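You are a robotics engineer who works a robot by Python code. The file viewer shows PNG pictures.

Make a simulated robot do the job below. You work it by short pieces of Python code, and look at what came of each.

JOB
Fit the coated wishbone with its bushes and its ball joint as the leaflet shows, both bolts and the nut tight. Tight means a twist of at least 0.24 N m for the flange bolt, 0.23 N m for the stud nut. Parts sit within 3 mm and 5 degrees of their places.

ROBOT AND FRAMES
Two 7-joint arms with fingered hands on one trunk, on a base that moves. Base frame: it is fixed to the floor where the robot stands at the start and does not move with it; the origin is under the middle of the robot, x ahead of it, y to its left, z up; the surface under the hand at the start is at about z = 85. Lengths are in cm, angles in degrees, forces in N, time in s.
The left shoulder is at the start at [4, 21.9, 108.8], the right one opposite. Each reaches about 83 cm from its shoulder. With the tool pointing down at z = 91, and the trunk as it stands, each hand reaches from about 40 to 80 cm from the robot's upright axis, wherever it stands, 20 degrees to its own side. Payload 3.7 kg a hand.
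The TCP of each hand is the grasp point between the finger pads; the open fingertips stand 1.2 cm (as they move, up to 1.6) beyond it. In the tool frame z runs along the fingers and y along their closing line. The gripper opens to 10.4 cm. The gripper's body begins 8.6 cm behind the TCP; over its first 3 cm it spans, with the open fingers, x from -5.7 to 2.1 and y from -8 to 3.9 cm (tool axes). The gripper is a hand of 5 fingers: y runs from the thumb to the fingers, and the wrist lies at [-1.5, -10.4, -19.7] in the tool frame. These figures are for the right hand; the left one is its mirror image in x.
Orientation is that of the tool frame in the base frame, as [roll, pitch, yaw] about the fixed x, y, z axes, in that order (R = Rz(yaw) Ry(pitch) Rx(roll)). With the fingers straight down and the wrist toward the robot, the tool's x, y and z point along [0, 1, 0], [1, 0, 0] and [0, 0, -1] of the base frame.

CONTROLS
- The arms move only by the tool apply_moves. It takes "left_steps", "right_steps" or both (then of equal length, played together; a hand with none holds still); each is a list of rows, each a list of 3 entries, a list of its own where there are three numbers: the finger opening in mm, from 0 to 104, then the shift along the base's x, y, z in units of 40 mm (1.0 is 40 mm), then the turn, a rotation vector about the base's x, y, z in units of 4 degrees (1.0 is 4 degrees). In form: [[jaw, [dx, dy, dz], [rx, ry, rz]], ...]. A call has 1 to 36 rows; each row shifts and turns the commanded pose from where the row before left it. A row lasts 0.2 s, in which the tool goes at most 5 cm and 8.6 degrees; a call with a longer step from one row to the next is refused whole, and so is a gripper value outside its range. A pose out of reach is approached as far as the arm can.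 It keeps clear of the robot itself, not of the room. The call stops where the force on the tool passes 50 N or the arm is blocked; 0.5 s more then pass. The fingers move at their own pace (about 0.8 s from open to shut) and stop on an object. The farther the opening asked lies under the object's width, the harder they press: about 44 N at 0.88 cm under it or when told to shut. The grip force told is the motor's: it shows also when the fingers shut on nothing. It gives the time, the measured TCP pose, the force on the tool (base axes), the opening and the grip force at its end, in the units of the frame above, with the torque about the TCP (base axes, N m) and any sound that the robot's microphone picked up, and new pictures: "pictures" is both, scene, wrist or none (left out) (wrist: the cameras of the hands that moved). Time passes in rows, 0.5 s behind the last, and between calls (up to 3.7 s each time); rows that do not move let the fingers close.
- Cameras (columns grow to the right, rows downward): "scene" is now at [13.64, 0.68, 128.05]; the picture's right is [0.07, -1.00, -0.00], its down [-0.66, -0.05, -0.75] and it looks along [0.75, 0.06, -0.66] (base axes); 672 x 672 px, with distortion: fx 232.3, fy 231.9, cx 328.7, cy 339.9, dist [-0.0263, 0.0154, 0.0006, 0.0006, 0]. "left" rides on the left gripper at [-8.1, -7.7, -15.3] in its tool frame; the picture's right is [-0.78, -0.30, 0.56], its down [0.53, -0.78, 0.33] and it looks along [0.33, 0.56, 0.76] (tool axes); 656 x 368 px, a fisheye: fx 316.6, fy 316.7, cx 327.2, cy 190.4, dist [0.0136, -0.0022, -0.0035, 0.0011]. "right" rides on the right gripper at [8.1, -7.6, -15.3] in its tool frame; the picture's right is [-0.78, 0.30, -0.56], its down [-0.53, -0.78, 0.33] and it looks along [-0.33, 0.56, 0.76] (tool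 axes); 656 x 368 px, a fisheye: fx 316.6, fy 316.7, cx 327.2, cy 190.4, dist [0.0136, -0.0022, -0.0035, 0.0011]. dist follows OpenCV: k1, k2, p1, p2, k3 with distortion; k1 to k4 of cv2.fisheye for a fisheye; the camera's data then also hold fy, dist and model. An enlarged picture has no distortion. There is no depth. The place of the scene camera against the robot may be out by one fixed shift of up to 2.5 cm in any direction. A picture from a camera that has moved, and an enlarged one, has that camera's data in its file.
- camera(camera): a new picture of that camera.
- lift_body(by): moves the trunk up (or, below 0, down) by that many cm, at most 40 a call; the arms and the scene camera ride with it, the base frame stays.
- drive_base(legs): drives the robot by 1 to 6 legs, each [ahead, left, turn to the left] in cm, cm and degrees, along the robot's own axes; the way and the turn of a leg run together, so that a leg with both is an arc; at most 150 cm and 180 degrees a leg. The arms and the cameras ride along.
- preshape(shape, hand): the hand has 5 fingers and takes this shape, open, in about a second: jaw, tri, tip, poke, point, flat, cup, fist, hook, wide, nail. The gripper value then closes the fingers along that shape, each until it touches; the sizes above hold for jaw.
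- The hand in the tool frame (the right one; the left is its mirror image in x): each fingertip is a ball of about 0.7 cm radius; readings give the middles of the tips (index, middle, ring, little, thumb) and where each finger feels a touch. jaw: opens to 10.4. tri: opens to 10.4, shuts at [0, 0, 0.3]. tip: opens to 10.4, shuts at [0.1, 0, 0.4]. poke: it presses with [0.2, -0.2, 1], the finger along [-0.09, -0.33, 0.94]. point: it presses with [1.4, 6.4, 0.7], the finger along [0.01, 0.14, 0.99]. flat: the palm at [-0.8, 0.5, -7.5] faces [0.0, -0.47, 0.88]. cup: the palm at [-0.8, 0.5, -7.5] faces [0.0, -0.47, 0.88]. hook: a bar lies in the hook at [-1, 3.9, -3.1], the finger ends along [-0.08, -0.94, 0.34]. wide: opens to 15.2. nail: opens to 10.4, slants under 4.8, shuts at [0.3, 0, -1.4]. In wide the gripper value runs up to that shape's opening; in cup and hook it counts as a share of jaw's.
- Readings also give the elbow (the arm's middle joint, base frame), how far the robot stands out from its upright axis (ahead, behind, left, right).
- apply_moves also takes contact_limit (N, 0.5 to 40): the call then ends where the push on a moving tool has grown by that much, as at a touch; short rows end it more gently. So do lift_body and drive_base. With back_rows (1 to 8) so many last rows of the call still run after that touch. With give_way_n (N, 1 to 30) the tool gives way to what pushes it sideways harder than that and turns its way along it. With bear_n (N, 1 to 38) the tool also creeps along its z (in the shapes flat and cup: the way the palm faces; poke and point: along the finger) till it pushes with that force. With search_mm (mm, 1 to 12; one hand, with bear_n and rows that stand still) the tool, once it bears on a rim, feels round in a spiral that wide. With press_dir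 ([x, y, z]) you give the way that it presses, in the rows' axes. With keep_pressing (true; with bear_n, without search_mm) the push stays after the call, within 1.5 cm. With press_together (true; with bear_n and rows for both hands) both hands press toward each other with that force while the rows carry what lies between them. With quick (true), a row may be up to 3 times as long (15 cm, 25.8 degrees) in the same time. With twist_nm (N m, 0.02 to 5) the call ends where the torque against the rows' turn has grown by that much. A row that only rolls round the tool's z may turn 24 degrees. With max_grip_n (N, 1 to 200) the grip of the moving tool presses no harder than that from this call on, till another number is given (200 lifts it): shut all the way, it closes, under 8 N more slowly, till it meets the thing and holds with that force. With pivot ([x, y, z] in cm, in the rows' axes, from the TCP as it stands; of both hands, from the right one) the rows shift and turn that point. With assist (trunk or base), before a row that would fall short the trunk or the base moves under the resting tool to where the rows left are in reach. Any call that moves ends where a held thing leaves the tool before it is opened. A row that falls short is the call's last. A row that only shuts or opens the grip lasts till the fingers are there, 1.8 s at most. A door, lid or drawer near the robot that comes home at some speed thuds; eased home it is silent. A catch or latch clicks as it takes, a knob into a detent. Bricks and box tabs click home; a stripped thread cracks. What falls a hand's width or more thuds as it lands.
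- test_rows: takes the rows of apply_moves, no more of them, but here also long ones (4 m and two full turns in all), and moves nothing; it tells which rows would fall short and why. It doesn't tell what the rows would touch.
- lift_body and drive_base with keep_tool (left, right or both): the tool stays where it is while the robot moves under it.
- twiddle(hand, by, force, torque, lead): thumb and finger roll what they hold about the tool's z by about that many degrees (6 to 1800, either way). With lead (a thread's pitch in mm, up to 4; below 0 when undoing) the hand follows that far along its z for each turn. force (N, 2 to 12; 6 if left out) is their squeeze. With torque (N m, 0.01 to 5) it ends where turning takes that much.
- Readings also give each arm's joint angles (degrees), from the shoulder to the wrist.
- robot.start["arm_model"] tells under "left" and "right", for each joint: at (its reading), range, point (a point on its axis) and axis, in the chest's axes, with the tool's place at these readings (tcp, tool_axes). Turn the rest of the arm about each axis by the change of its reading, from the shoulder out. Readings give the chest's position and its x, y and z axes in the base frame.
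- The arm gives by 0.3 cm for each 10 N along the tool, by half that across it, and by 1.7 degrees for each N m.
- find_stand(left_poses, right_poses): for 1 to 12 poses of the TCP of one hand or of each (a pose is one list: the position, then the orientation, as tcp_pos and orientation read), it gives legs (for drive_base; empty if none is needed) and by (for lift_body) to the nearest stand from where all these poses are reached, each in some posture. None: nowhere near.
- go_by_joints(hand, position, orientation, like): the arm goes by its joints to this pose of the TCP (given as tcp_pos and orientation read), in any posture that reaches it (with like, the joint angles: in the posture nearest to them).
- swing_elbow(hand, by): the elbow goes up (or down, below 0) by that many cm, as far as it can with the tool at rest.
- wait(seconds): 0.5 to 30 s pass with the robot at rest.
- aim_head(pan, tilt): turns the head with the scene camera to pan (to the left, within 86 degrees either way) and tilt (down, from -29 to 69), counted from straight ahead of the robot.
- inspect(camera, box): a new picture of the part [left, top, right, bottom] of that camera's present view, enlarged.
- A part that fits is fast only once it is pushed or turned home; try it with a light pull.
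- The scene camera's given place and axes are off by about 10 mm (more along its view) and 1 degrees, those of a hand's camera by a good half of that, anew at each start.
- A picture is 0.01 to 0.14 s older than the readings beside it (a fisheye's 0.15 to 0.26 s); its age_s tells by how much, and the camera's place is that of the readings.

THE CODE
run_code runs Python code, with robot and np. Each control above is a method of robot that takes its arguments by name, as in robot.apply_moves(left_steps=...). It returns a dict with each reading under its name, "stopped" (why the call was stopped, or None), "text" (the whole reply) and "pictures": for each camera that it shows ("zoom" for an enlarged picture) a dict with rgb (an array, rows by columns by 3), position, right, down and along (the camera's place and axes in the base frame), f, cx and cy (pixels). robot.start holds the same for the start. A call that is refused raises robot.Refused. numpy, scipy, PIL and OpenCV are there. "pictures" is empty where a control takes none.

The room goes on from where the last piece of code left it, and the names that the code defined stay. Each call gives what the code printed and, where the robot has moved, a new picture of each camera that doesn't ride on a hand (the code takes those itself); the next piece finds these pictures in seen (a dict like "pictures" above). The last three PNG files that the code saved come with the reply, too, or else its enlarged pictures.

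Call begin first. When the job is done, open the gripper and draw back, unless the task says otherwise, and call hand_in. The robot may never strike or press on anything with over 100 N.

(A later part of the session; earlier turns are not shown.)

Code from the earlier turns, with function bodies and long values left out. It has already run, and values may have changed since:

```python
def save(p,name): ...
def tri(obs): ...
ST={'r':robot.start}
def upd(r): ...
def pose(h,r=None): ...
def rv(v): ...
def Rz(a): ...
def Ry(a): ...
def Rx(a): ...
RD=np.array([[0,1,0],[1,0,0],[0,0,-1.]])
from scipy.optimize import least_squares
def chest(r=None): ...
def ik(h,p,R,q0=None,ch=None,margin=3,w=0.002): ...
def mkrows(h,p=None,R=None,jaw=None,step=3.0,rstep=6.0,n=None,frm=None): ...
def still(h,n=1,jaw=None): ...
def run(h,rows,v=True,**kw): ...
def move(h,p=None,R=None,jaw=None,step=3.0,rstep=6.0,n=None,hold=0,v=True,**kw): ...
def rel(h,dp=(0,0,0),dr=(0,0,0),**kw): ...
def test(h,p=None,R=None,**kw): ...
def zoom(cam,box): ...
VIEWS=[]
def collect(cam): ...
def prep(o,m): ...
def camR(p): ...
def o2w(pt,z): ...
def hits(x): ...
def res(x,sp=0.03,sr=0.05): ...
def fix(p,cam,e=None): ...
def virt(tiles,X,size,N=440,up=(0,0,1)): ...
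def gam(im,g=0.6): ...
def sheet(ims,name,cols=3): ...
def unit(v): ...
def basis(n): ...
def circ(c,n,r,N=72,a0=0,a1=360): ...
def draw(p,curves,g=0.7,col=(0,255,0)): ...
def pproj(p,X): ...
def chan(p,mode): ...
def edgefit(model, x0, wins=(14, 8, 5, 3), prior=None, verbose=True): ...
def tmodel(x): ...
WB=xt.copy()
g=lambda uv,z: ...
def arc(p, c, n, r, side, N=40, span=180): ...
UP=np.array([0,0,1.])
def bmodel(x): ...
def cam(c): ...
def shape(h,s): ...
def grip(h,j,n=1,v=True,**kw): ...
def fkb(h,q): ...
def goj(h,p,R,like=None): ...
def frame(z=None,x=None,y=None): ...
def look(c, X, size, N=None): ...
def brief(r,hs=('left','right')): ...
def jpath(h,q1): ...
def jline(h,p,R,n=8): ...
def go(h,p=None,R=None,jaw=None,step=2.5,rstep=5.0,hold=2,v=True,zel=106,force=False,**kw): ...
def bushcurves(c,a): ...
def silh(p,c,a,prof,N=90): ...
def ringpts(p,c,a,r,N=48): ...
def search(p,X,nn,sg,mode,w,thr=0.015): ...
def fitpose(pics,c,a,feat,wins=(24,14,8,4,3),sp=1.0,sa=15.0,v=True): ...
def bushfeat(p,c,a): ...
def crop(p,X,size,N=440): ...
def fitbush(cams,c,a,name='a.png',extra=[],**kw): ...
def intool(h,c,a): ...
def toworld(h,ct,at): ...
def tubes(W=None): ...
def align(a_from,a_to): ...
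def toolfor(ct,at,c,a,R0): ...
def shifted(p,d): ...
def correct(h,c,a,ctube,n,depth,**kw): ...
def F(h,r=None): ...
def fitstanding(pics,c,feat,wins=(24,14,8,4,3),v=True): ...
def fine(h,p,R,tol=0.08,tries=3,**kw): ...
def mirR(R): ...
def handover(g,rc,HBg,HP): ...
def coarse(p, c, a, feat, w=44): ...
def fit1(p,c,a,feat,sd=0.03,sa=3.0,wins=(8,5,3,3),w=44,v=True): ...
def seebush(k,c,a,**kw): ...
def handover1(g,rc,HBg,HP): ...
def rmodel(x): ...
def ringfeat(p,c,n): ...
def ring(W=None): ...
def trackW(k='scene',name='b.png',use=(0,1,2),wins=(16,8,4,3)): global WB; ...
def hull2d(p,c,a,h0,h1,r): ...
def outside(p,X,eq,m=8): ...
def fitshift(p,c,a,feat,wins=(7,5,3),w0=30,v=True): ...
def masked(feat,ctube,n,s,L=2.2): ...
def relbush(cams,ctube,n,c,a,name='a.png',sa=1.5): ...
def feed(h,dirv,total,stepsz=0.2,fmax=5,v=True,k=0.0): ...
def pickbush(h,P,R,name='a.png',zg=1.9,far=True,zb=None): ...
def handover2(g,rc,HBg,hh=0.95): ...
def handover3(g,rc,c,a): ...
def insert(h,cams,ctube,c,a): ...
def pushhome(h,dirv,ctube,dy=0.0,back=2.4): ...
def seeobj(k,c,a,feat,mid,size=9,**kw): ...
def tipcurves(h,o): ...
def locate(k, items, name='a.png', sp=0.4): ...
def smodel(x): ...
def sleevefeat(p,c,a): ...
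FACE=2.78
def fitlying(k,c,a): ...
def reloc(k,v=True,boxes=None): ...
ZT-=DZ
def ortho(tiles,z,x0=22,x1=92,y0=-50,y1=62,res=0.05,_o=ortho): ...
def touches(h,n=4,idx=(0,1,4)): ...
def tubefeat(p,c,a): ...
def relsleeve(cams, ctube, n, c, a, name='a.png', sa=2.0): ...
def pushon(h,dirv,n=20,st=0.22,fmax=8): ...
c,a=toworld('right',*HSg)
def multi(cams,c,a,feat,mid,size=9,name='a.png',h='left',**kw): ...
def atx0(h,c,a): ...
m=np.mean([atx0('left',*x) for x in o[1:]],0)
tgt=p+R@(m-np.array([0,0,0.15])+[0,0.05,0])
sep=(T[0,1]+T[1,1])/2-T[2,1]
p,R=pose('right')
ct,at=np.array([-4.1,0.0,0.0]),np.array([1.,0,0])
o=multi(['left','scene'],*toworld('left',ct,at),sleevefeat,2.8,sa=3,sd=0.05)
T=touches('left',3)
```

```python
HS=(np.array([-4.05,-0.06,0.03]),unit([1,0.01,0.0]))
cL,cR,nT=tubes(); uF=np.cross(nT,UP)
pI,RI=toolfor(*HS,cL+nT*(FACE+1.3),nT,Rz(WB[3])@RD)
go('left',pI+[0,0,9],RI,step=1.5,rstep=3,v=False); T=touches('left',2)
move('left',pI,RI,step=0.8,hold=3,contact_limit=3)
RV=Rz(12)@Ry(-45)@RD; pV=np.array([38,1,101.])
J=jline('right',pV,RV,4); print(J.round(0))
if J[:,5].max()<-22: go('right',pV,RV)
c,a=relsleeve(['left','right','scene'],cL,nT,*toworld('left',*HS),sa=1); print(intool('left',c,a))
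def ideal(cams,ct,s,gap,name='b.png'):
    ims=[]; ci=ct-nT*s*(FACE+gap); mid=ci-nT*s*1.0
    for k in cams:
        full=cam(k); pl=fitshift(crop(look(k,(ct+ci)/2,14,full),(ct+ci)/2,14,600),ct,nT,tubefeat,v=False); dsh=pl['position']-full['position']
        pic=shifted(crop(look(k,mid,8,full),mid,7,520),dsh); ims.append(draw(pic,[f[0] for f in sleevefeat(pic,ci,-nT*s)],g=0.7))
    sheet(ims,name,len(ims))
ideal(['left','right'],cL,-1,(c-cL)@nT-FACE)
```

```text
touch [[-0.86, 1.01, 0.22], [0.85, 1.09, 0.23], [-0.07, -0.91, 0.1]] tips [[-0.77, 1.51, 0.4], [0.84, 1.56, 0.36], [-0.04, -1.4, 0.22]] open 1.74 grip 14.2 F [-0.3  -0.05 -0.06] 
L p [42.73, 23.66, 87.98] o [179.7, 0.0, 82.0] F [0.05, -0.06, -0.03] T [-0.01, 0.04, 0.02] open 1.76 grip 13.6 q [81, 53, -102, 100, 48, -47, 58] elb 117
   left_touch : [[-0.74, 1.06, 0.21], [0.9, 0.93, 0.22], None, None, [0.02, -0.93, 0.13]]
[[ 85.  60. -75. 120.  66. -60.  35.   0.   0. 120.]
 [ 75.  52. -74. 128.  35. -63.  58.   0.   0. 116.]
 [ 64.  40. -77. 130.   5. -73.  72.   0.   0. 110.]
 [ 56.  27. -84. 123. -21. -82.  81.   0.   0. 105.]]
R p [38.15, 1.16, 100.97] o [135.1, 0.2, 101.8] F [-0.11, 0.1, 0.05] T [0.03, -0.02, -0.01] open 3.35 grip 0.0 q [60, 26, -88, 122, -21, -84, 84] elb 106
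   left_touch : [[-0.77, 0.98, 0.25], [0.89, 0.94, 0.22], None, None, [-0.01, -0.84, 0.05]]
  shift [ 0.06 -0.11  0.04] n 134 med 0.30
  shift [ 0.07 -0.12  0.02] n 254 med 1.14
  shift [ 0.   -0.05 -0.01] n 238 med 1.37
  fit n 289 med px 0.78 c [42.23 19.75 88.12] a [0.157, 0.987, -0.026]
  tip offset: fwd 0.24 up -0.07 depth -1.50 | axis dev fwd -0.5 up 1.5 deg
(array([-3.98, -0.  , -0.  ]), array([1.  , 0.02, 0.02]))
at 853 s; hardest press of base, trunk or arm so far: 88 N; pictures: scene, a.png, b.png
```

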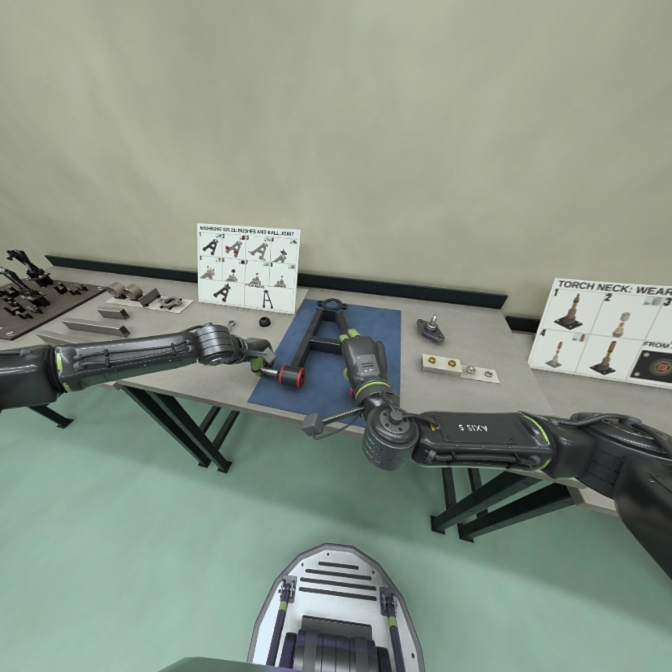

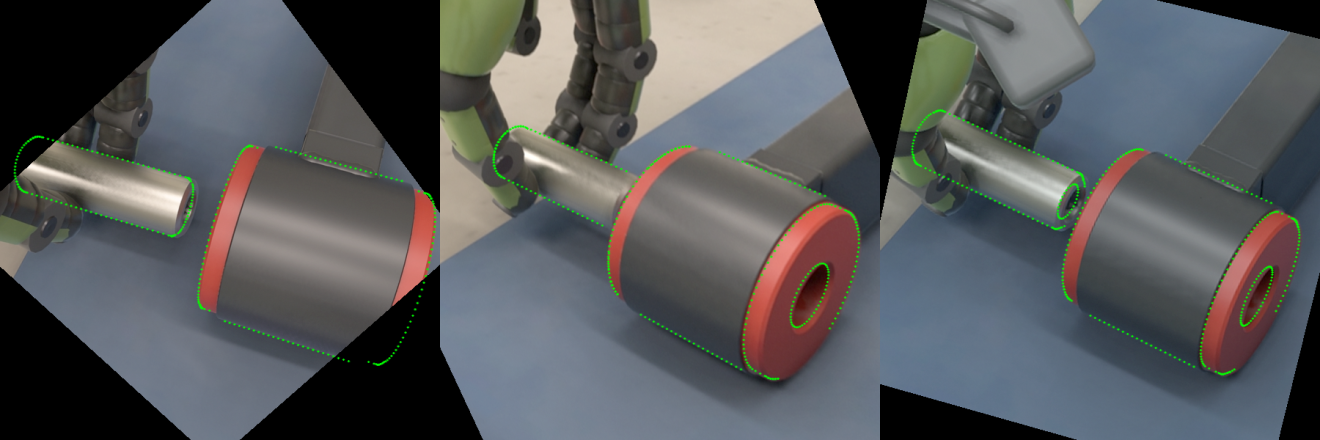

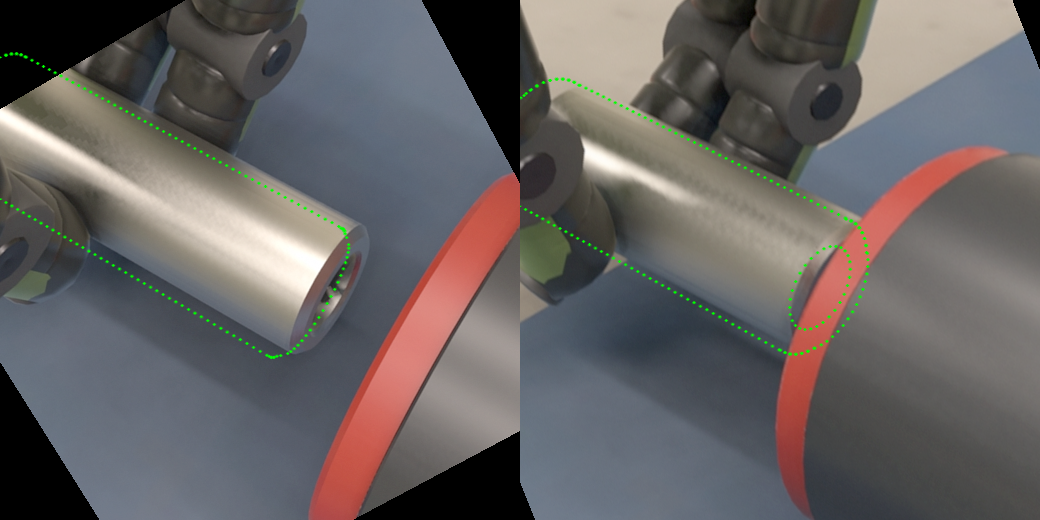

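```python
HS=intool('left',c-nT*0.2,a); p,R=pose('left')
fine('left',p-uF*0.24+UP*0.12-nT*0.75,R,tol=0.06,tries=4)
c,a=relsleeve(['left','right','scene'],cL,nT,*toworld('left',*HS),sa=0.5)
ideal(['left','right','scene'],cL,-1,0.55)
```

```text
shift [-0.01  0.01 -0.  ] n 143 med 0.30
  shift [ 0.05 -0.12 -0.  ] n 253 med 1.24
  shift [ 0.01 -0.05 -0.  ] n 239 med 1.37
  fit n 256 med px 0.64 c [41.94 18.98 88.32] a [0.158, 0.986, -0.053]
  tip offset: fwd 0.07 up 0.13 depth -0.69 | axis dev fwd -0.5 up 3.0 deg
at 856 s; hardest press of base, trunk or arm so far: 88 N; pictures: scene, a.png, b.png
```

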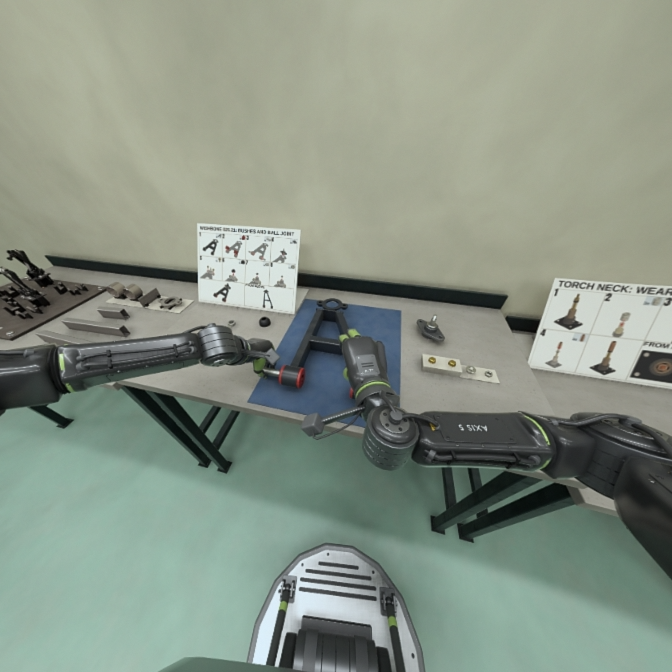

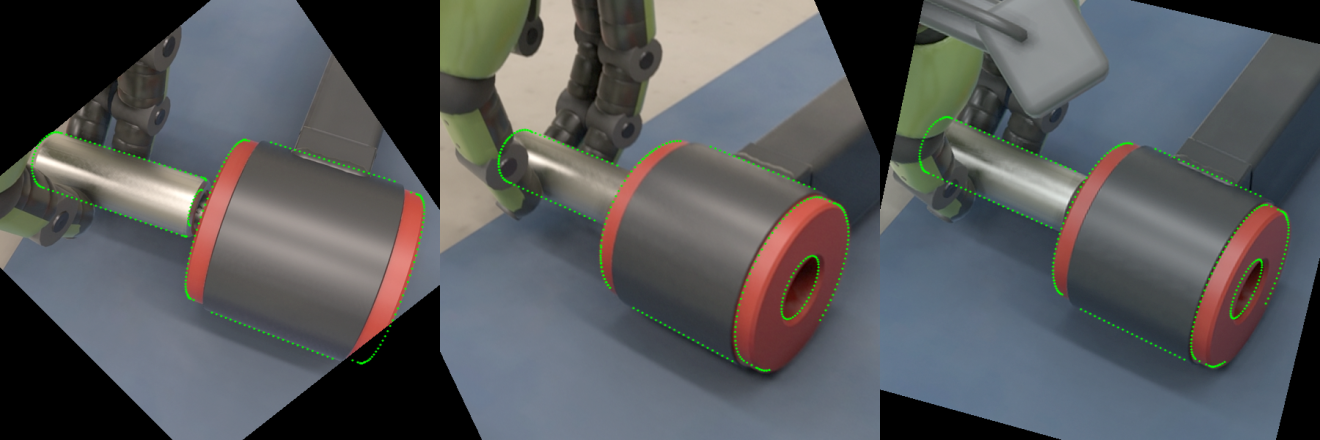

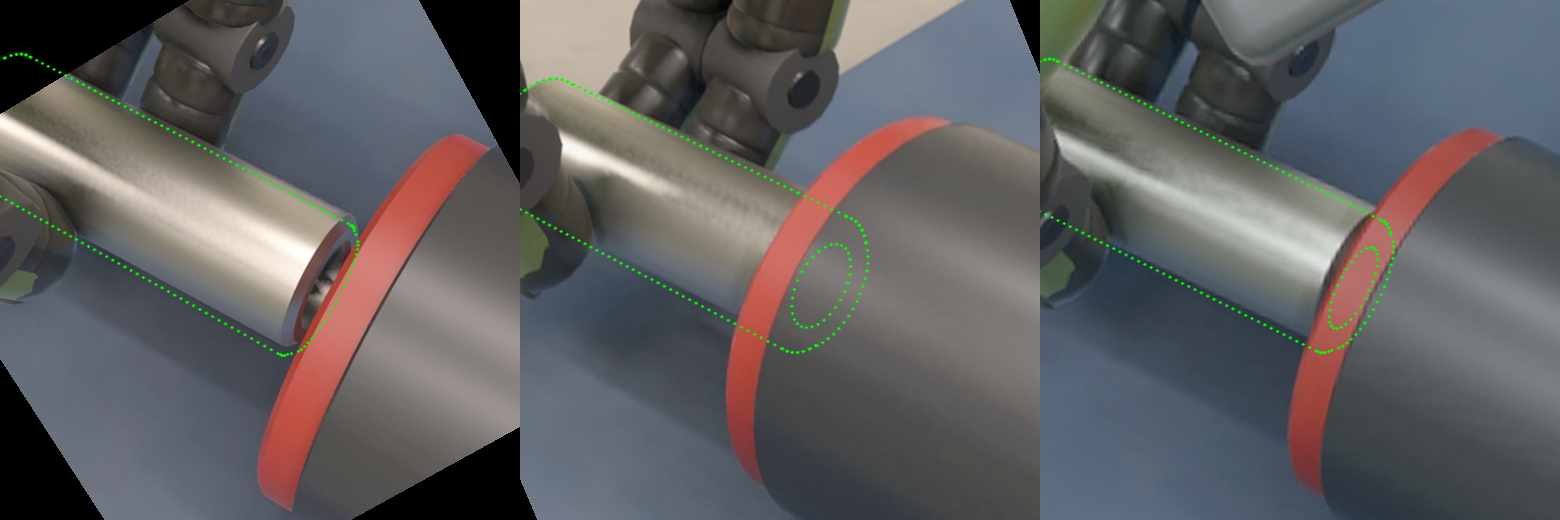

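```python
p,R=pose('left'); dR=align(unit(nT*1.0+UP*-0.035),nT); tip=c
move('left',tip-uF*0.1-UP*0.08+dR@(p-tip),dR@R,hold=3,v=False)
r=feed('left',-nT,3.0,fmax=3.0,k=0.1); T=touches('left',2)
c,a=relsleeve(['left','right','scene'],cL,nT,*toworld('left',*HS),sa=1)
```

```text
d 0.18 (0.29 -0.13) F 0.0 (-0.1 0.2) grip 14.2 1.78 
  d 0.38 (0.15 -0.04) F 0.0 (0.0 0.3) grip 13.6 1.84 
  d 0.55 (0.12 -0.03) F -0.0 (0.0 0.1) grip 14.1 1.88 
  d 0.76 (0.06 -0.13) F -0.1 (0.2 0.1) grip 13.9 1.86 
  d 0.98 (0.10 -0.09) F -1.0 (-0.1 0.3) grip 13.6 1.86 
  d 1.10 (0.09 0.02) F -0.2 (-0.3 -0.4) grip 14.5 1.85 
  d 1.39 (0.06 -0.12) F -0.3 (0.0 -0.1) grip 14.1 1.85 
  d 1.68 (0.13 0.01) F -0.1 (0.1 0.0) grip 14.1 1.85 
  d 1.84 (-0.04 0.05) F -0.1 (0.1 -0.1) grip 14.0 1.85 
  d 1.95 (0.11 0.13) F -0.0 (-0.2 -0.1) grip 13.6 1.85 
  d 2.20 (0.12 -0.13) F -0.2 (0.2 0.1) grip 14.4 1.85 
  d 2.47 (0.21 0.01) F 0.0 (-0.4 -0.0) grip 13.7 1.84 
  d 2.82 (0.13 -0.10) F -0.1 (0.1 0.3) grip 13.9 1.88 
  d 2.79 (0.08 -0.05) F -0.2 (0.6 -0.1) grip 14.6 1.84 
  d 2.99 (0.21 -0.11) F -1.3 (-0.2 -0.1) grip 14.1 1.86 
  touch [[-0.87, 1.09, 0.2], [0.9, 1.13, 0.18], [-0.0, -0.78, 0.06]] tips [[-0.82, 1.49, 0.33], [0.85, 1.47, 0.29], [-0.08, -1.47, 0.22]] open 1.86 grip 14.0 F [ 0.51  1.77 -0.31] 
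  shift [ 0.06 -0.08  0.02] n 198 med 0.74
  shift [ 0.06 -0.13  0.  ] n 249 med 1.05
  shift [-0.03 -0.03 -0.03] n 241 med 1.40
  fit n 112 med px 0.97 c [42.17 16.02 87.26] a [-0.01, 0.985, 0.175]
  tip offset: fwd 0.73 up -0.93 depth 2.19 | axis dev fwd 8.9 up -10.0 deg
at 875 s; hardest press of base, trunk or arm so far: 88 N; pictures: scene, a.png
```

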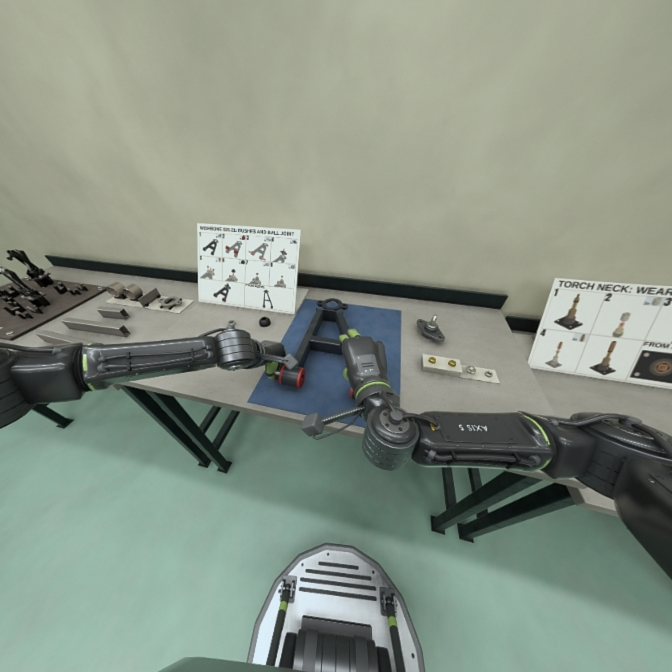

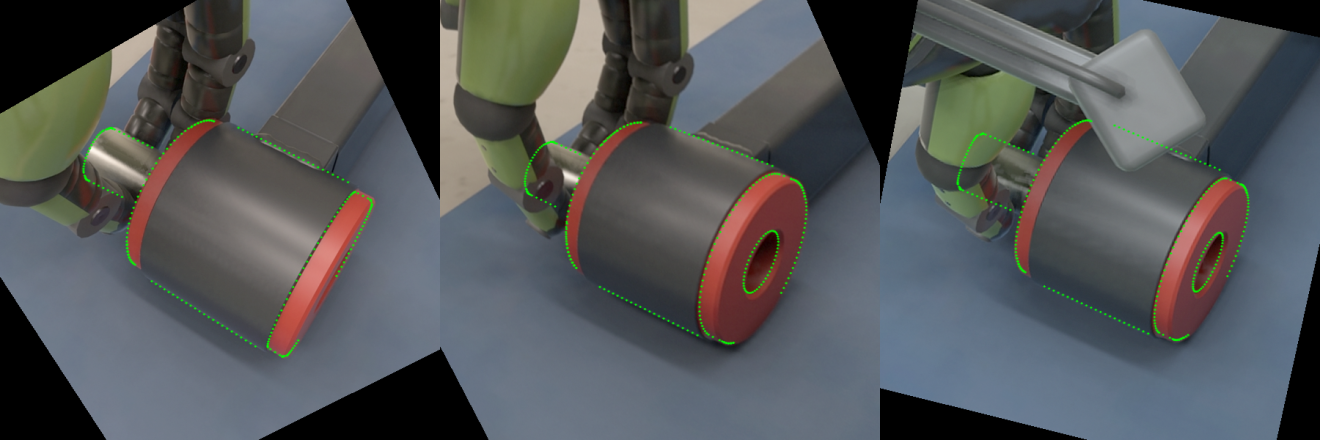

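```python
rel('left',nT*0.15,v=False,hold=2)
grip('left',25,v=False); grip('left',36,v=False)
rel('left',nT*4.3,step=0.8,v=False,contact_limit=3)
shape('left','tip'); grip('left',12,v=False); r=grip('left',4,v=False); r=upd(robot.wait(seconds=1))
Rp=Rz(WB[3])@Rx(-18)@RD; tp=np.mean([r['left_fingertips'][0],r['left_fingertips'][4]],0); print(r['left_fingertips'])
tgt=cL+nT*(FACE+3.3+1.2)-Rp@tp
move('left',tgt,Rp,step=0.5,rstep=3,hold=3,contact_limit=3,v=False); fine('left',tgt,Rp)
pics=[crop(look(k,cL+nT*5,14),cL+nT*5,12) for k in ('left','right','scene')]
sheet([draw(pp,tipcurves('left',pp['position'])+[circ(cL+nT*(FACE+3.3),nT,0.98,30)]) for pp in pics],'a.png')
p,R=pose('left'); print([ (p+R@np.array(ST['r']['left_fingertips'][i])-cL)@np.c_[uF,nT,UP] for i in (0,4)])
```

```text
[[-0.16, 0.88, 0.34], [0.92, -0.41, -4.69], [2.49, -0.7, -5.6], [3.7, -0.75, -6.26], [0.02, -0.95, 0.37]]
[array([0.91, 7.2 , 0.11]), array([-0.92,  7.35,  0.02])]
at 889 s; hardest press of base, trunk or arm so far: 88 N; pictures: scene, a.png
```

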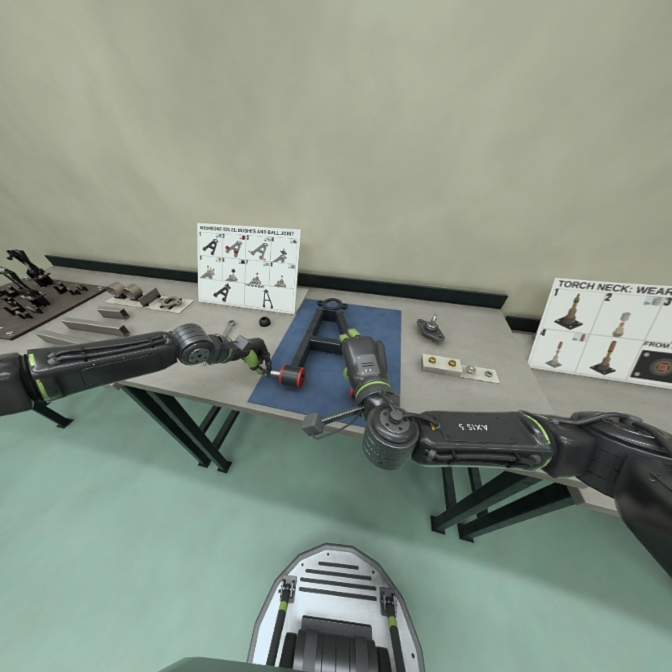

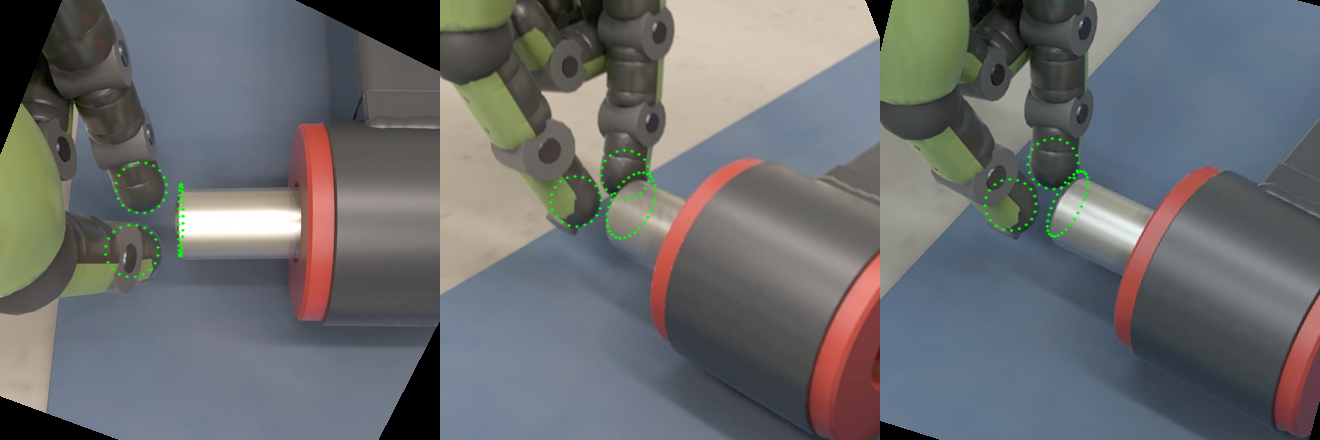

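```python
hd=pushon('left',-nT,n=15,st=0.22,fmax=2.5)
hd=pushon('left',-nT,n=12,st=0.1,fmax=1.6); print(hd,ST['r'].get('left_touch'))
rel('left',nT*1.5,step=0.5,hold=2,v=False); rel('left',nT*1.0,step=0.5,hold=2,v=False); rel('left',[0,0,11],v=False)
go('left',[50,38,101],Rz(-55)@RD,v=False)
pics=[crop(look('left',cL+nT*FACE,7),cL+nT*FACE,5,440),crop(look('right',cL-nT*FACE,7),cL-nT*FACE,5,440),crop(look('scene',cL,9),cL,8,440)]
sheet([gam(pp['rgb'],0.7) for pp in pics],'a.png')
```

```text
0.37:0.2 ; 0.54:-0.7 ; 0.82:-0.9 ; 0.99:0.3 ; 1.17:-0.4 ; 1.43:-0.4 ; 1.69:-0.5 ; 1.71:-0.6 ; 2.20:-0.4 ; 2.31:0.2 ; 2.50:-0.2 ; 2.84:-0.4 ; 2.93:0.1 ; 3.22:-0.1 ; 3.38:-0.4 ;
 -0.00:-0.3 ; 0.06:-0.2 ; 0.30:-0.0 ; 0.29:-0.3 ; 0.44:-0.6 ; 0.32:-3.8 ;
[] [[-0.75, 0.82, 0.56], None, None, None, None]
at 916 s; hardest press of base, trunk or arm so far: 88 N; pictures: scene, a.png
```

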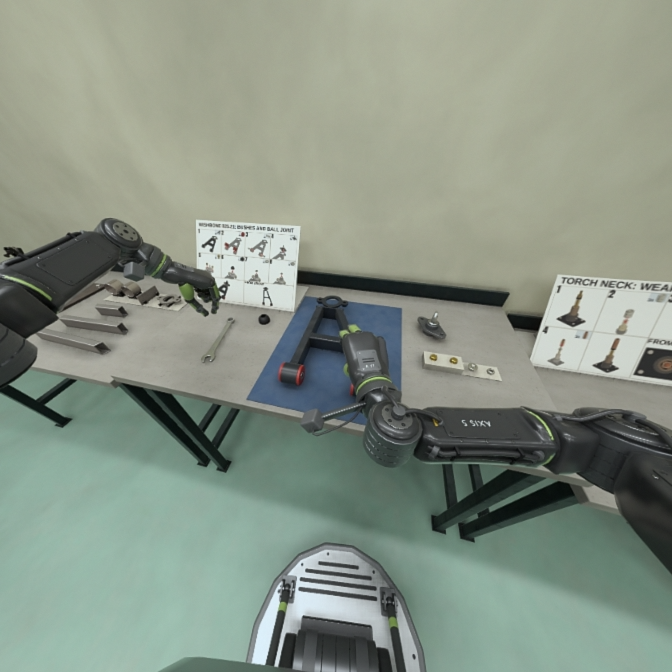

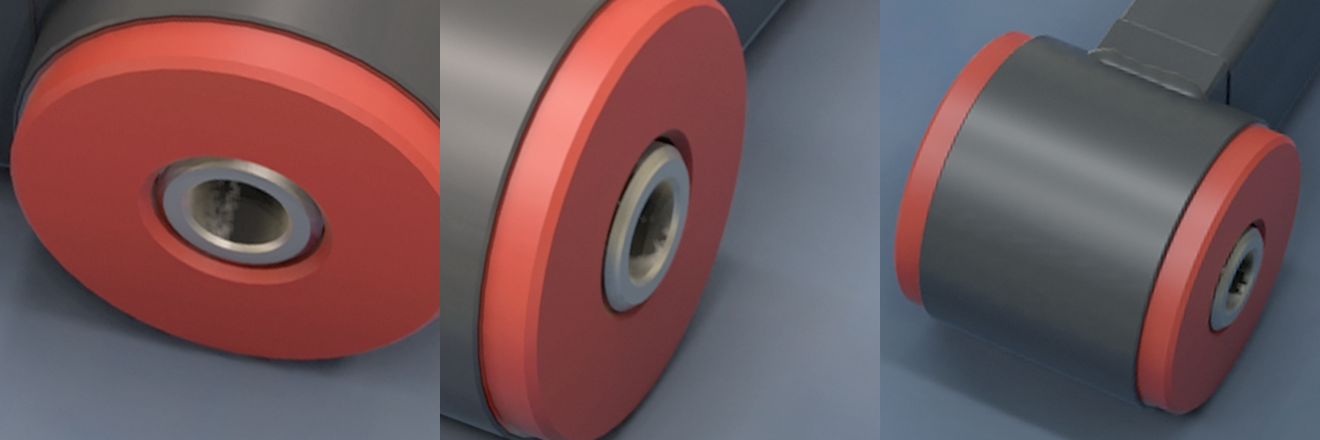

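```python
rel('right',[0,-6,8],v=False)
go('right',[36,-22,112],Ry(-15)@RD,v=False)
go('left',[38,28,110],Rz(-20)@RD,v=False)
r=upd(robot.drive_base(legs=[[21,0,0]],contact_limit=10)); print(r['robot x, y, heading'],r['stopped'])
BJ=np.array([64.9,-26.6,89.5])
VJ=[virt(VIEWS[i]['ft'],BJ,13) for i in (0,1,7,13,5)]+[crop(look('scene',BJ,15),BJ,13)]
sheet([gam(v['rgb'],0.7) for v in VJ],'a.png')
```

```text
[9.16, -0.1, 0.4] None
at 928 s; hardest press of base, trunk or arm so far: 88 N; pictures: scene, a.png
```

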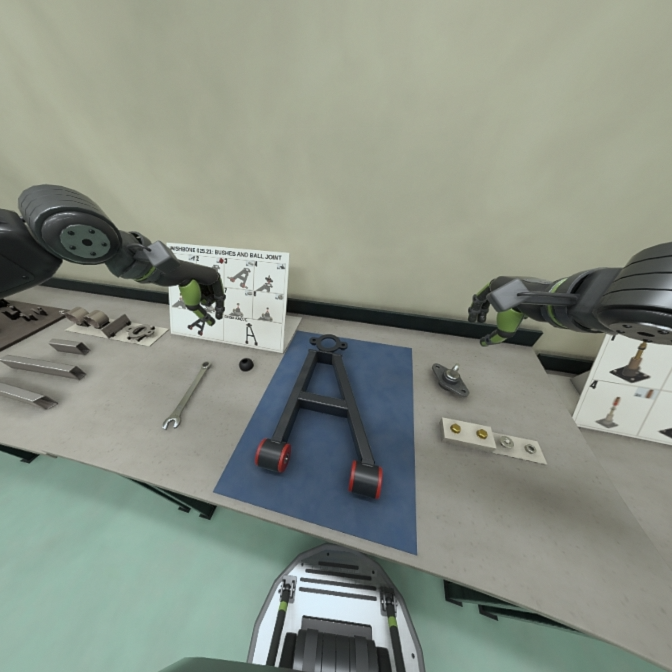

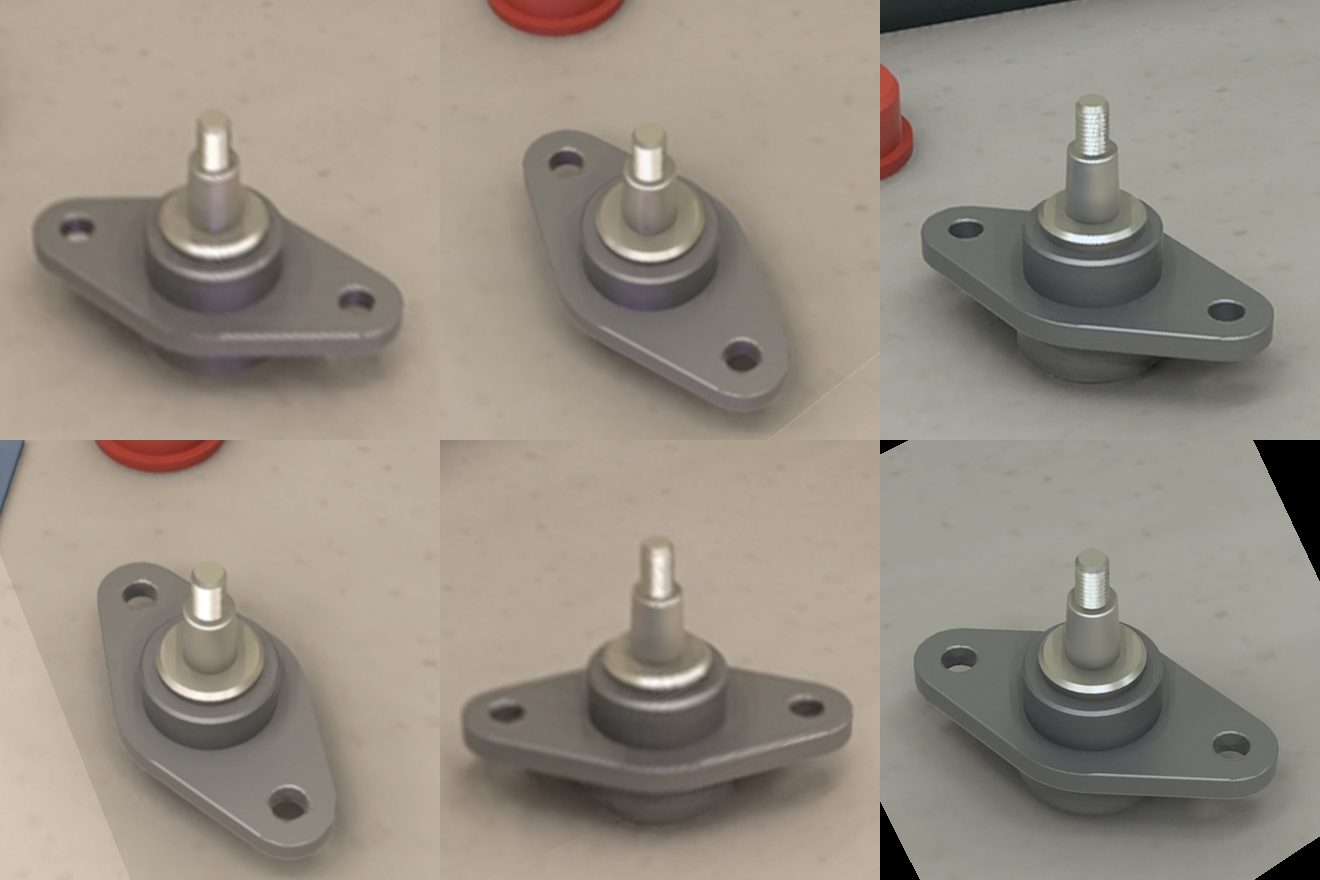

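```python
H1=tri([(VJ[0],(77,227)),(VJ[1],(126,161)),(VJ[2],(86,229)),(VJ[3],(140,153)),(VJ[4],(66,271)),(VJ[5],(79,218))]); print(H1)
H2=tri([(VJ[0],(356,299)),(VJ[1],(302,354)),(VJ[2],(346,310)),(VJ[3],(288,363)),(VJ[4],(366,266)),(VJ[5],(351,304))]); print(H2)
TP=tri([(VJ[0],(213,118)),(VJ[1],(209,135)),(VJ[2],(212,101)),(VJ[3],(209,133)),(VJ[4],(217,102)),(VJ[5],(212,118))]); print(TP)
print('hole gap',np.linalg.norm(H1[0]-H2[0]),'centre',(H1[0]+H2[0])/2)
# origin: top face of the flange on the axis
def jmodel(x):
    c=x[:3]; e=Rz(x[3])@np.array([1.,0,0]); out=[]
    for p in (VJ[1],VJ[2],VJ[3],VJ[5]):
        for s in (1,-1): out.append((p,circ(c+s*e*x[4],UP,x[5],24),1,'g'))
        out.append((p,arc(p,c,UP,x[6],-1,span=120),1,'g'))
        out.append((p,arc(p,c+UP*x[7],UP,x[6],-1,span=120),-1,'g'))
        out.append((p,arc(p,c+UP*x[8],UP,x[9],-1,span=120),-1,'g'))
        sd=unit(np.cross(UP,p['position']-c))
        for sg in (1,-1): out.append((p,c+sg*sd*x[10]+UP*np.linspace(5.0,6.0,8)[:,None],0,'g'))
    for p in (VJ[2],VJ[5]): out.append((p,arc(p,np.r_[c[:2],ZT+0.2],UP,x[11],-1,span=70),1,'g'))
    return out
c0=(H1[0]+H2[0])/2; e=H1[0]-H2[0]
x0=np.r_[c0,np.degrees(np.arctan2(e[1],e[0])),4.47,0.5,2.05,1.4,1.9,1.55,0.5,2.25]
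xj=edgefit(jmodel,x0,wins=(8,5,3,3)); M=jmodel(xj)
sheet([draw(p,[m[1] for m in M if m[0] is p]) for p in (VJ[2],VJ[3],VJ[5])],'a.png')
```

```text
(array([ 68.7 , -24.01,  87.93]), array([0.01, 0.02, 0.04, 0.01, 0.02, 0.05]))
(array([ 61.  , -28.59,  87.97]), array([0.02, 0.01, 0.02, 0.05, 0.02, 0.07]))
(array([ 64.81, -26.29,  93.67]), array([0.02, 0.07, 0.01, 0.04, 0.02, 0.07]))
hole gap 8.958886062770349 centre [ 64.85 -26.3   87.95]
fit [64.78, -26.28, 87.95, 30.95, 4.46, 0.53, 2.05, 1.44, 1.91, 1.59, 0.48, 2.25] n 801 med px 0.49
at 928 s; hardest press of base, trunk or arm so far: 88 N; pictures: a.png
```

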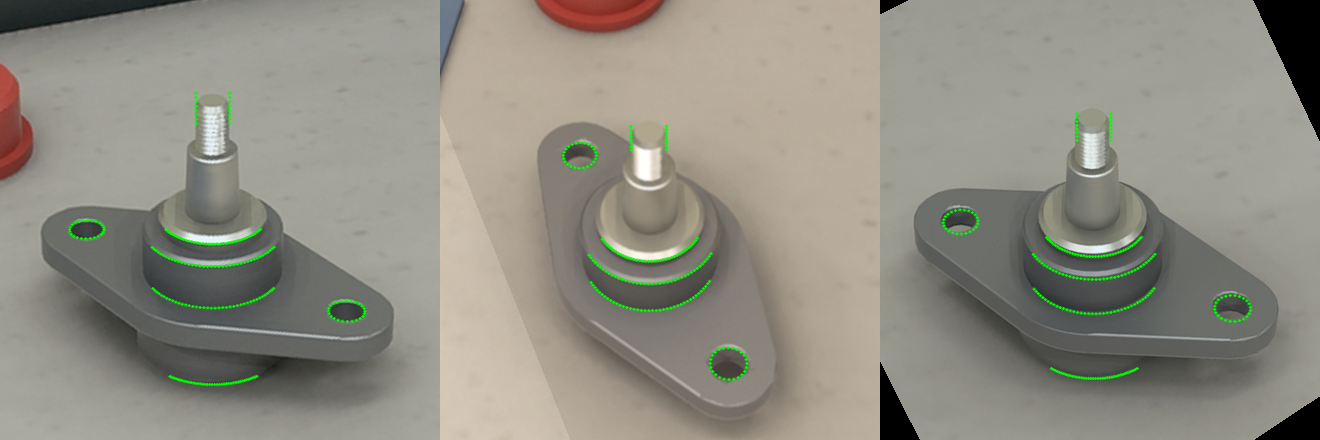

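```python
JH=87.98-ZT   # flange top over the foot's underside
def jointfeat(p,c,a,e):
    out=[]
    for s in (1,-1): out.append(ringpts(p,c+s*e*4.47-a*0.05,a,0.53,24)+(1,'g'))
    def near(cc,r,span=120):
        X,nn=ringpts(p,cc,a,r,72); v=unit(p['position']-cc); w=unit(v-a*(v@a)); k=(X-cc)@w/r>np.cos(np.radians(span/2)); return X[k],nn[k]
    out.append(near(c,2.05)+(1,'g')); out.append(near(c+a*1.44,2.05)+(-1,'g')); out.append(near(c+a*1.91,1.59,150)+(-1,'g'))
    X,nn=silh(p,c,a,[(4.3,0.49),(5.6,0.49),(5.7,0.42)],32); k=(X-c)@a>4.6; out.append((X[k],nn[k],0,'g'))
    return out
def fitjoint(pics,c,e,a=UP,free=(1,1,1,0,0,1),wins=(10,6,4,3),sp=0.3,v=True):
    c=np.array(c,float); c0=c.copy(); fr=np.array(free,float)
    for w in wins:
        T=[]
        for p in pics:
            for X,nn,sg,mode in jointfeat(p,c,a,e):
                q,ok=search(p,X,nn,sg,mode,w); T.append((p,X[ok]-c,q[ok],nn[ok]))
        f=lambda x: np.concatenate([((pproj(p,c+(x*fr)[:3]+X@rv((x*fr)[3:]).T)-q)*nn).sum(1) for p,X,q,nn in T]+[(c+x[:3]-c0)/sp,x[3:]/3])
        s=least_squares(f,np.zeros(6),loss='cauchy',f_scale=max(0.8,w/6)); x=s.x*fr; c=c+x[:3]; a=rv(x[3:])@a; e=rv(x[3:])@e
    if v: print('  joint',c,'yaw %.1f'%np.degrees(np.arctan2(e[1],e[0])),'axis',a.round(3),'n',len(s.fun),'med %.2f'%np.median(np.abs(s.fun)))
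    return c,e,a
cJ=np.r_[xj[:2],87.98]; eJ=Rz(xj[3])@np.array([1.,0,0])
RJ=Rz(-35)@RD
print(jline('right',cJ+[0,0,1.2],RJ,3).round(0))
go('right',cJ+[0,0,13],RJ,jaw=64,v=False)
move('right',cJ+[0,0,6.5],RJ,step=1.2,hold=3,contact_limit=3)
xx,o0=reloc('right')
pic=shifted(crop(look('right',cJ+UP*1.5,16),cJ+UP*1.5,14,600),xx[:3]); c,e,a=fitjoint([pic],cJ,eJ,free=(1,1,0,0,0,1))
save(draw(pic,[f[0] for f in jointfeat(pic,c,a,e)]),'a.png')
```

```text
[[ 73.  58. -69. 124.  42. -86.  73.   0.   0. 117.]
 [ 67.  52. -72. 113.  36. -87.  81.   0.   0. 114.]
 [ 63.  45. -74.  97.  34. -85.  87.   0.   0. 111.]]
R p [64.86, -26.01, 94.27] o [-179.9, -0.2, 54.9] F [-0.14, -0.02, -0.22] T [-0.01, 0.01, 0.01] open 6.2 grip 0.1 q [68, 46, -72, 100, 38, -91, 85] elb 113
  reloc right n 258 shift [-0.15  0.02  0.25] rot [ 0.02 -0.    0.01] sd [0.01 0.01 0.   0.01 0.02 0.01] spread [14.28 11.73]
  joint [ 64.79 -26.25  87.98] yaw 31.2 axis [0. 0. 1.] n 157 med 0.50
at 935 s; hardest press of base, trunk or arm so far: 88 N; pictures: scene, a.png
```

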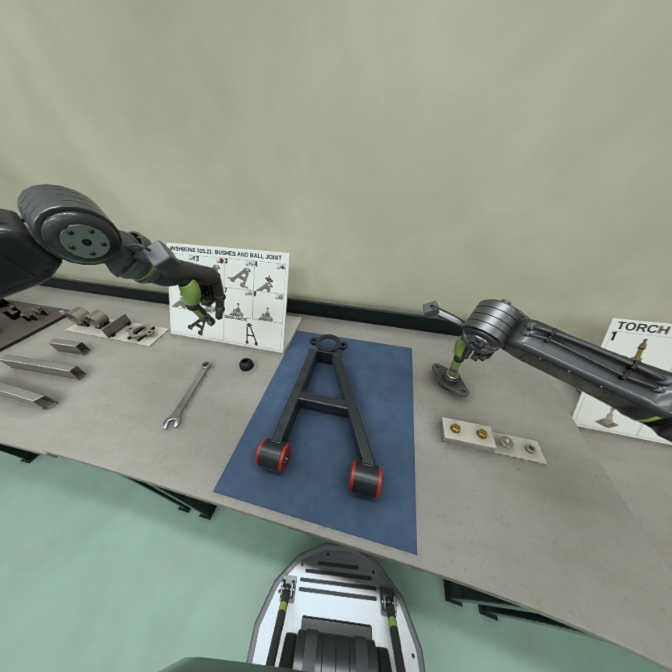

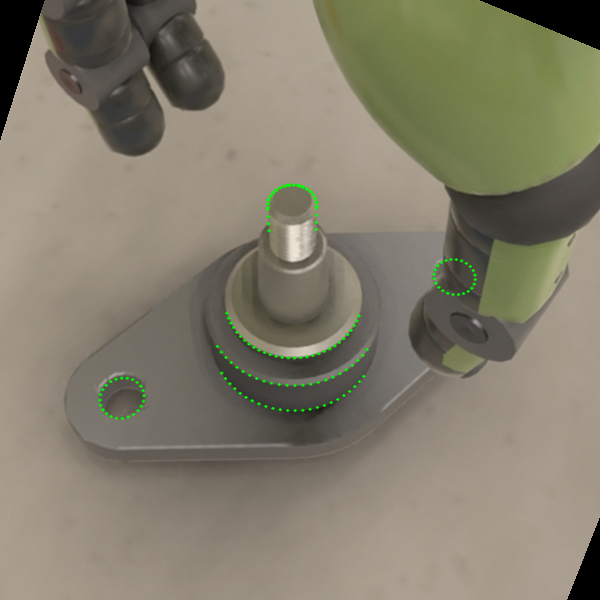

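```python
cJ,eJ=c,e; tgt=cJ+[0,0,1.25]-xx[:3]+RJ@np.array([0.1,0,0])
r=move('right',tgt,RJ,jaw=54,step=0.6,hold=3,contact_limit=2.5); fine('right',tgt,RJ,tol=0.08,contact_limit=2.5)
F0=F('right',upd(robot.wait(seconds=1))); print(F0)
grip('right',44,v=False); grip('right',20,max_grip_n=35,v=False); T=touches('right',3)
rel('right',[0,0,0.9],step=0.2,hold=3); T=touches('right',3); upd(robot.wait(seconds=4)); T=touches('right',3)
xx,o0=reloc('right')
pics=[shifted(crop(look('right',cJ+UP*1.5,16),cJ+UP*1.5,14,520),xx[:3]),crop(look('scene',cJ+UP*1.5,16),cJ+UP*1.5,14,520)]
c,e,a=fitjoint(pics,cJ+UP*0.5,eJ,free=(1,1,1,1,1,1),wins=(20,10,6,4,3))
sheet([draw(pic,[f[0] for f in jointfeat(pic,c,a,e)]) for pic in pics],'a.png',2); print(intool('right',c-xx[:3],a))
```

```text
R p [65.06, -26.45, 89.21] o [-179.9, -0.2, 54.9] F [-0.28, -0.33, -0.25] T [0.0, -0.02, -0.01] open 5.32 grip 0.0 q [63, 45, -75, 96, 34, -84, 87] elb 111
[ 0.34  0.09 -0.21]
  touch [[0.82, 1.92, 0.41], [-0.72, 2.21, 0.44], [-0.01, -1.9, 0.31]] tips [[1.07, 2.25, 0.37], [-0.9, 2.56, 0.4], [0.02, -2.31, 0.36]] open 2.84 grip 34.8 F [-0.62 -1.16 -0.2 ] 
R p [64.96, -26.25, 89.84] o [179.7, 0.2, 55.0] F [0.08, 0.09, -6.47] T [0.03, -0.02, 0.0] open 2.77 grip 35.0 q [64, 45, -75, 97, 34, -86, 87] elb 111
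   right_touch : [[0.81, 1.92, 0.34], [-0.73, 2.11, 0.39], None, None, [0.03, -1.88, 0.38]]
  touch [[0.78, 1.89, 0.4], [-0.72, 2.18, 0.35], [0.02, -1.87, 0.32]] tips [[0.9, 2.31, 0.42], [-0.9, 2.56, 0.4], [0.03, -2.38, 0.25]] open 2.77 grip 34.8 F [ 0.2  -0.17 -6.69] 
  touch [[0.56, 1.97, 0.44], [-0.9, 2.15, 0.41], [-0.12, -1.88, 0.3]] tips [[0.7, 2.27, 0.5], [-1.0, 2.48, 0.38], [-0.07, -2.34, 0.29]] open 2.79 grip 35.2 F [ 0.11 -0.17 -6.34] 
  reloc right n 226 shift [-0.28  0.07  0.28] rot [-0.06 -0.09  0.09] sd [0.01 0.01 0.01 0.01 0.03 0.01] spread [10.03 11.83]
  joint [ 64.58 -26.22  88.88] yaw 31.1 axis [-0.02  0.01  1.  ] n 236 med 0.69
(array([-0.1 , -0.06,  1.22]), array([-0.  , -0.01, -1.  ]))
at 953 s; hardest press of base, trunk or arm so far: 88 N; pictures: scene, a.png
```

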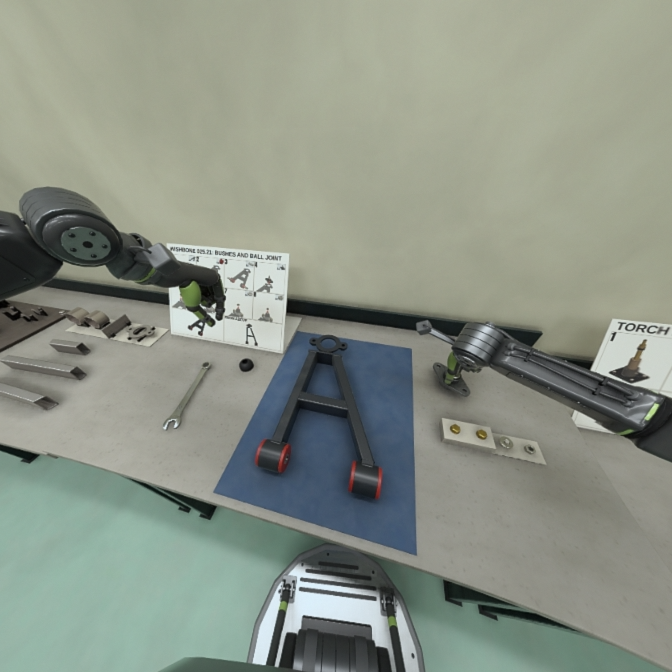

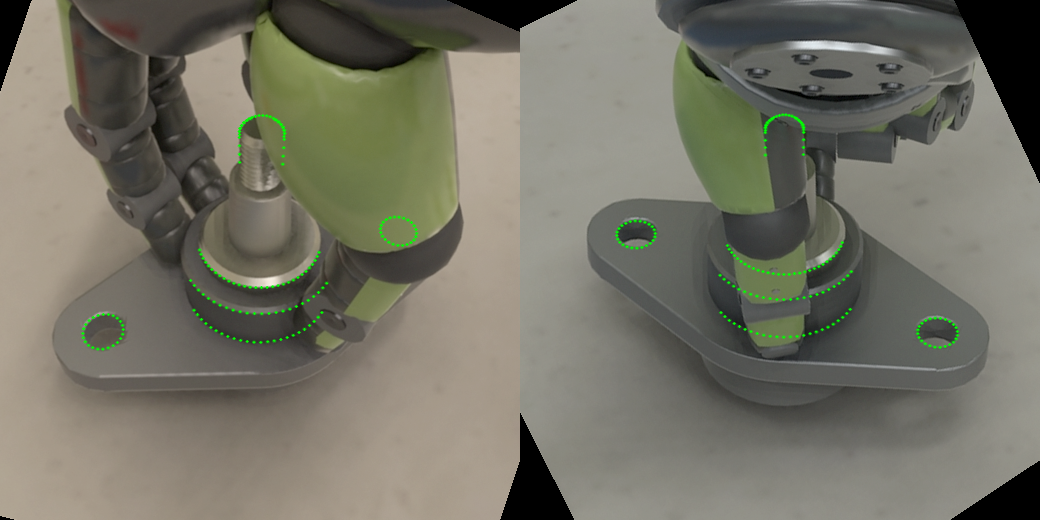

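```python
HJ=(np.array([-0.1,0.0,1.22]),np.array([0,-0.01,-1.]),pose('right')[1].T@e)
RVL=Rz(-45)@Ry(-35)@RD; J=jline('left',[62,27,102],RVL,3); print(J.round(0))
if J[:,5].max()<-22: go('left',[62,27,102],RVL)
trackW(name=None); cL,cR,nT=tubes(); cG=ring(); print('ring',cG)
ey=np.degrees(np.arctan2(e[1],e[0])); RJ2=Rz(WB[3]+90-ey)@pose('right')[1]; RJ2=align(RJ2@unit(HJ[1]),UP)@RJ2
rel('right',[0,0,1.5],step=0.5,hold=0,v=False)
go('right',[70,-9,91.6],RJ2,step=1.0,rstep=2.5,v=False); T=touches('right',2)
tgt=cG+UP*(JH+1.2)-RJ2@HJ[0]
move('right',[70,-9,tgt[2]+0.5],RJ2,step=0.8,v=False); move('right',tgt,RJ2,step=0.8,hold=3,contact_limit=5)
def heldjoint():
    p,R=pose('right'); return p+R@HJ[0],R@HJ[2],unit(R@HJ[1])
c,e,a=heldjoint()
pics=[crop(look(k,(c+cG)/2,17),(c+cG)/2,15,520) for k in ('right','left','scene')]
sheet([draw(pic,[f[0] for f in jointfeat(pic,c,a,e)+ringfeat(pic,cG,nT)]) for pic in pics],'a.png',3)
```

```text
[[ 96.  74. -90. 111.  86. -46.  12.   0.   0. 122.]
 [ 86.  77. -90. 109. 100. -27. -12.   0.   0. 120.]
 [ 56.  75. -66. 101. 137. -23. -62.   0.   0. 116.]]
L p [61.81, 26.98, 101.92] o [144.9, 0.1, 44.3] F [0.07, 0.43, -0.15] T [0.0, 0.01, -0.02] open 0.63 grip 0.1 q [62, 76, -73, 101, 146, -22, -70] elb 117
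   right_touch : [[0.64, 2.02, 0.38], [-0.69, 2.2, 0.4], None, None, [-0.15, -1.9, 0.25]]
  wishbone [41.45 15.56 88.19 -8.55] change [0.09 0.   0.01] med 1.20
ring [73.6   7.19 90.42]
  touch [[0.72, 1.93, 0.37], [-0.72, 2.08, 0.42], [0.02, -1.99, 0.31]] tips [[0.95, 2.3, 0.42], [-0.78, 2.53, 0.4], [0.0, -2.41, 0.28]] open 2.69 grip 34.6 F [ 0.   -0.25 -6.58] 
R p [73.74, 7.32, 95.66] o [-179.3, -0.2, 105.0] F [0.22, 0.03, -6.61] T [0.02, 0.05, 0.02] open 2.72 grip 34.7 q [78, -1, -77, 52, 49, -64, 42] elb 115
   right_touch : [[0.65, 1.91, 0.46], [-0.71, 2.13, 0.38], None, None, [-0.05, -2.04, 0.28]]
at 974 s; hardest press of base, trunk or arm so far: 88 N; pictures: scene, a.png
```

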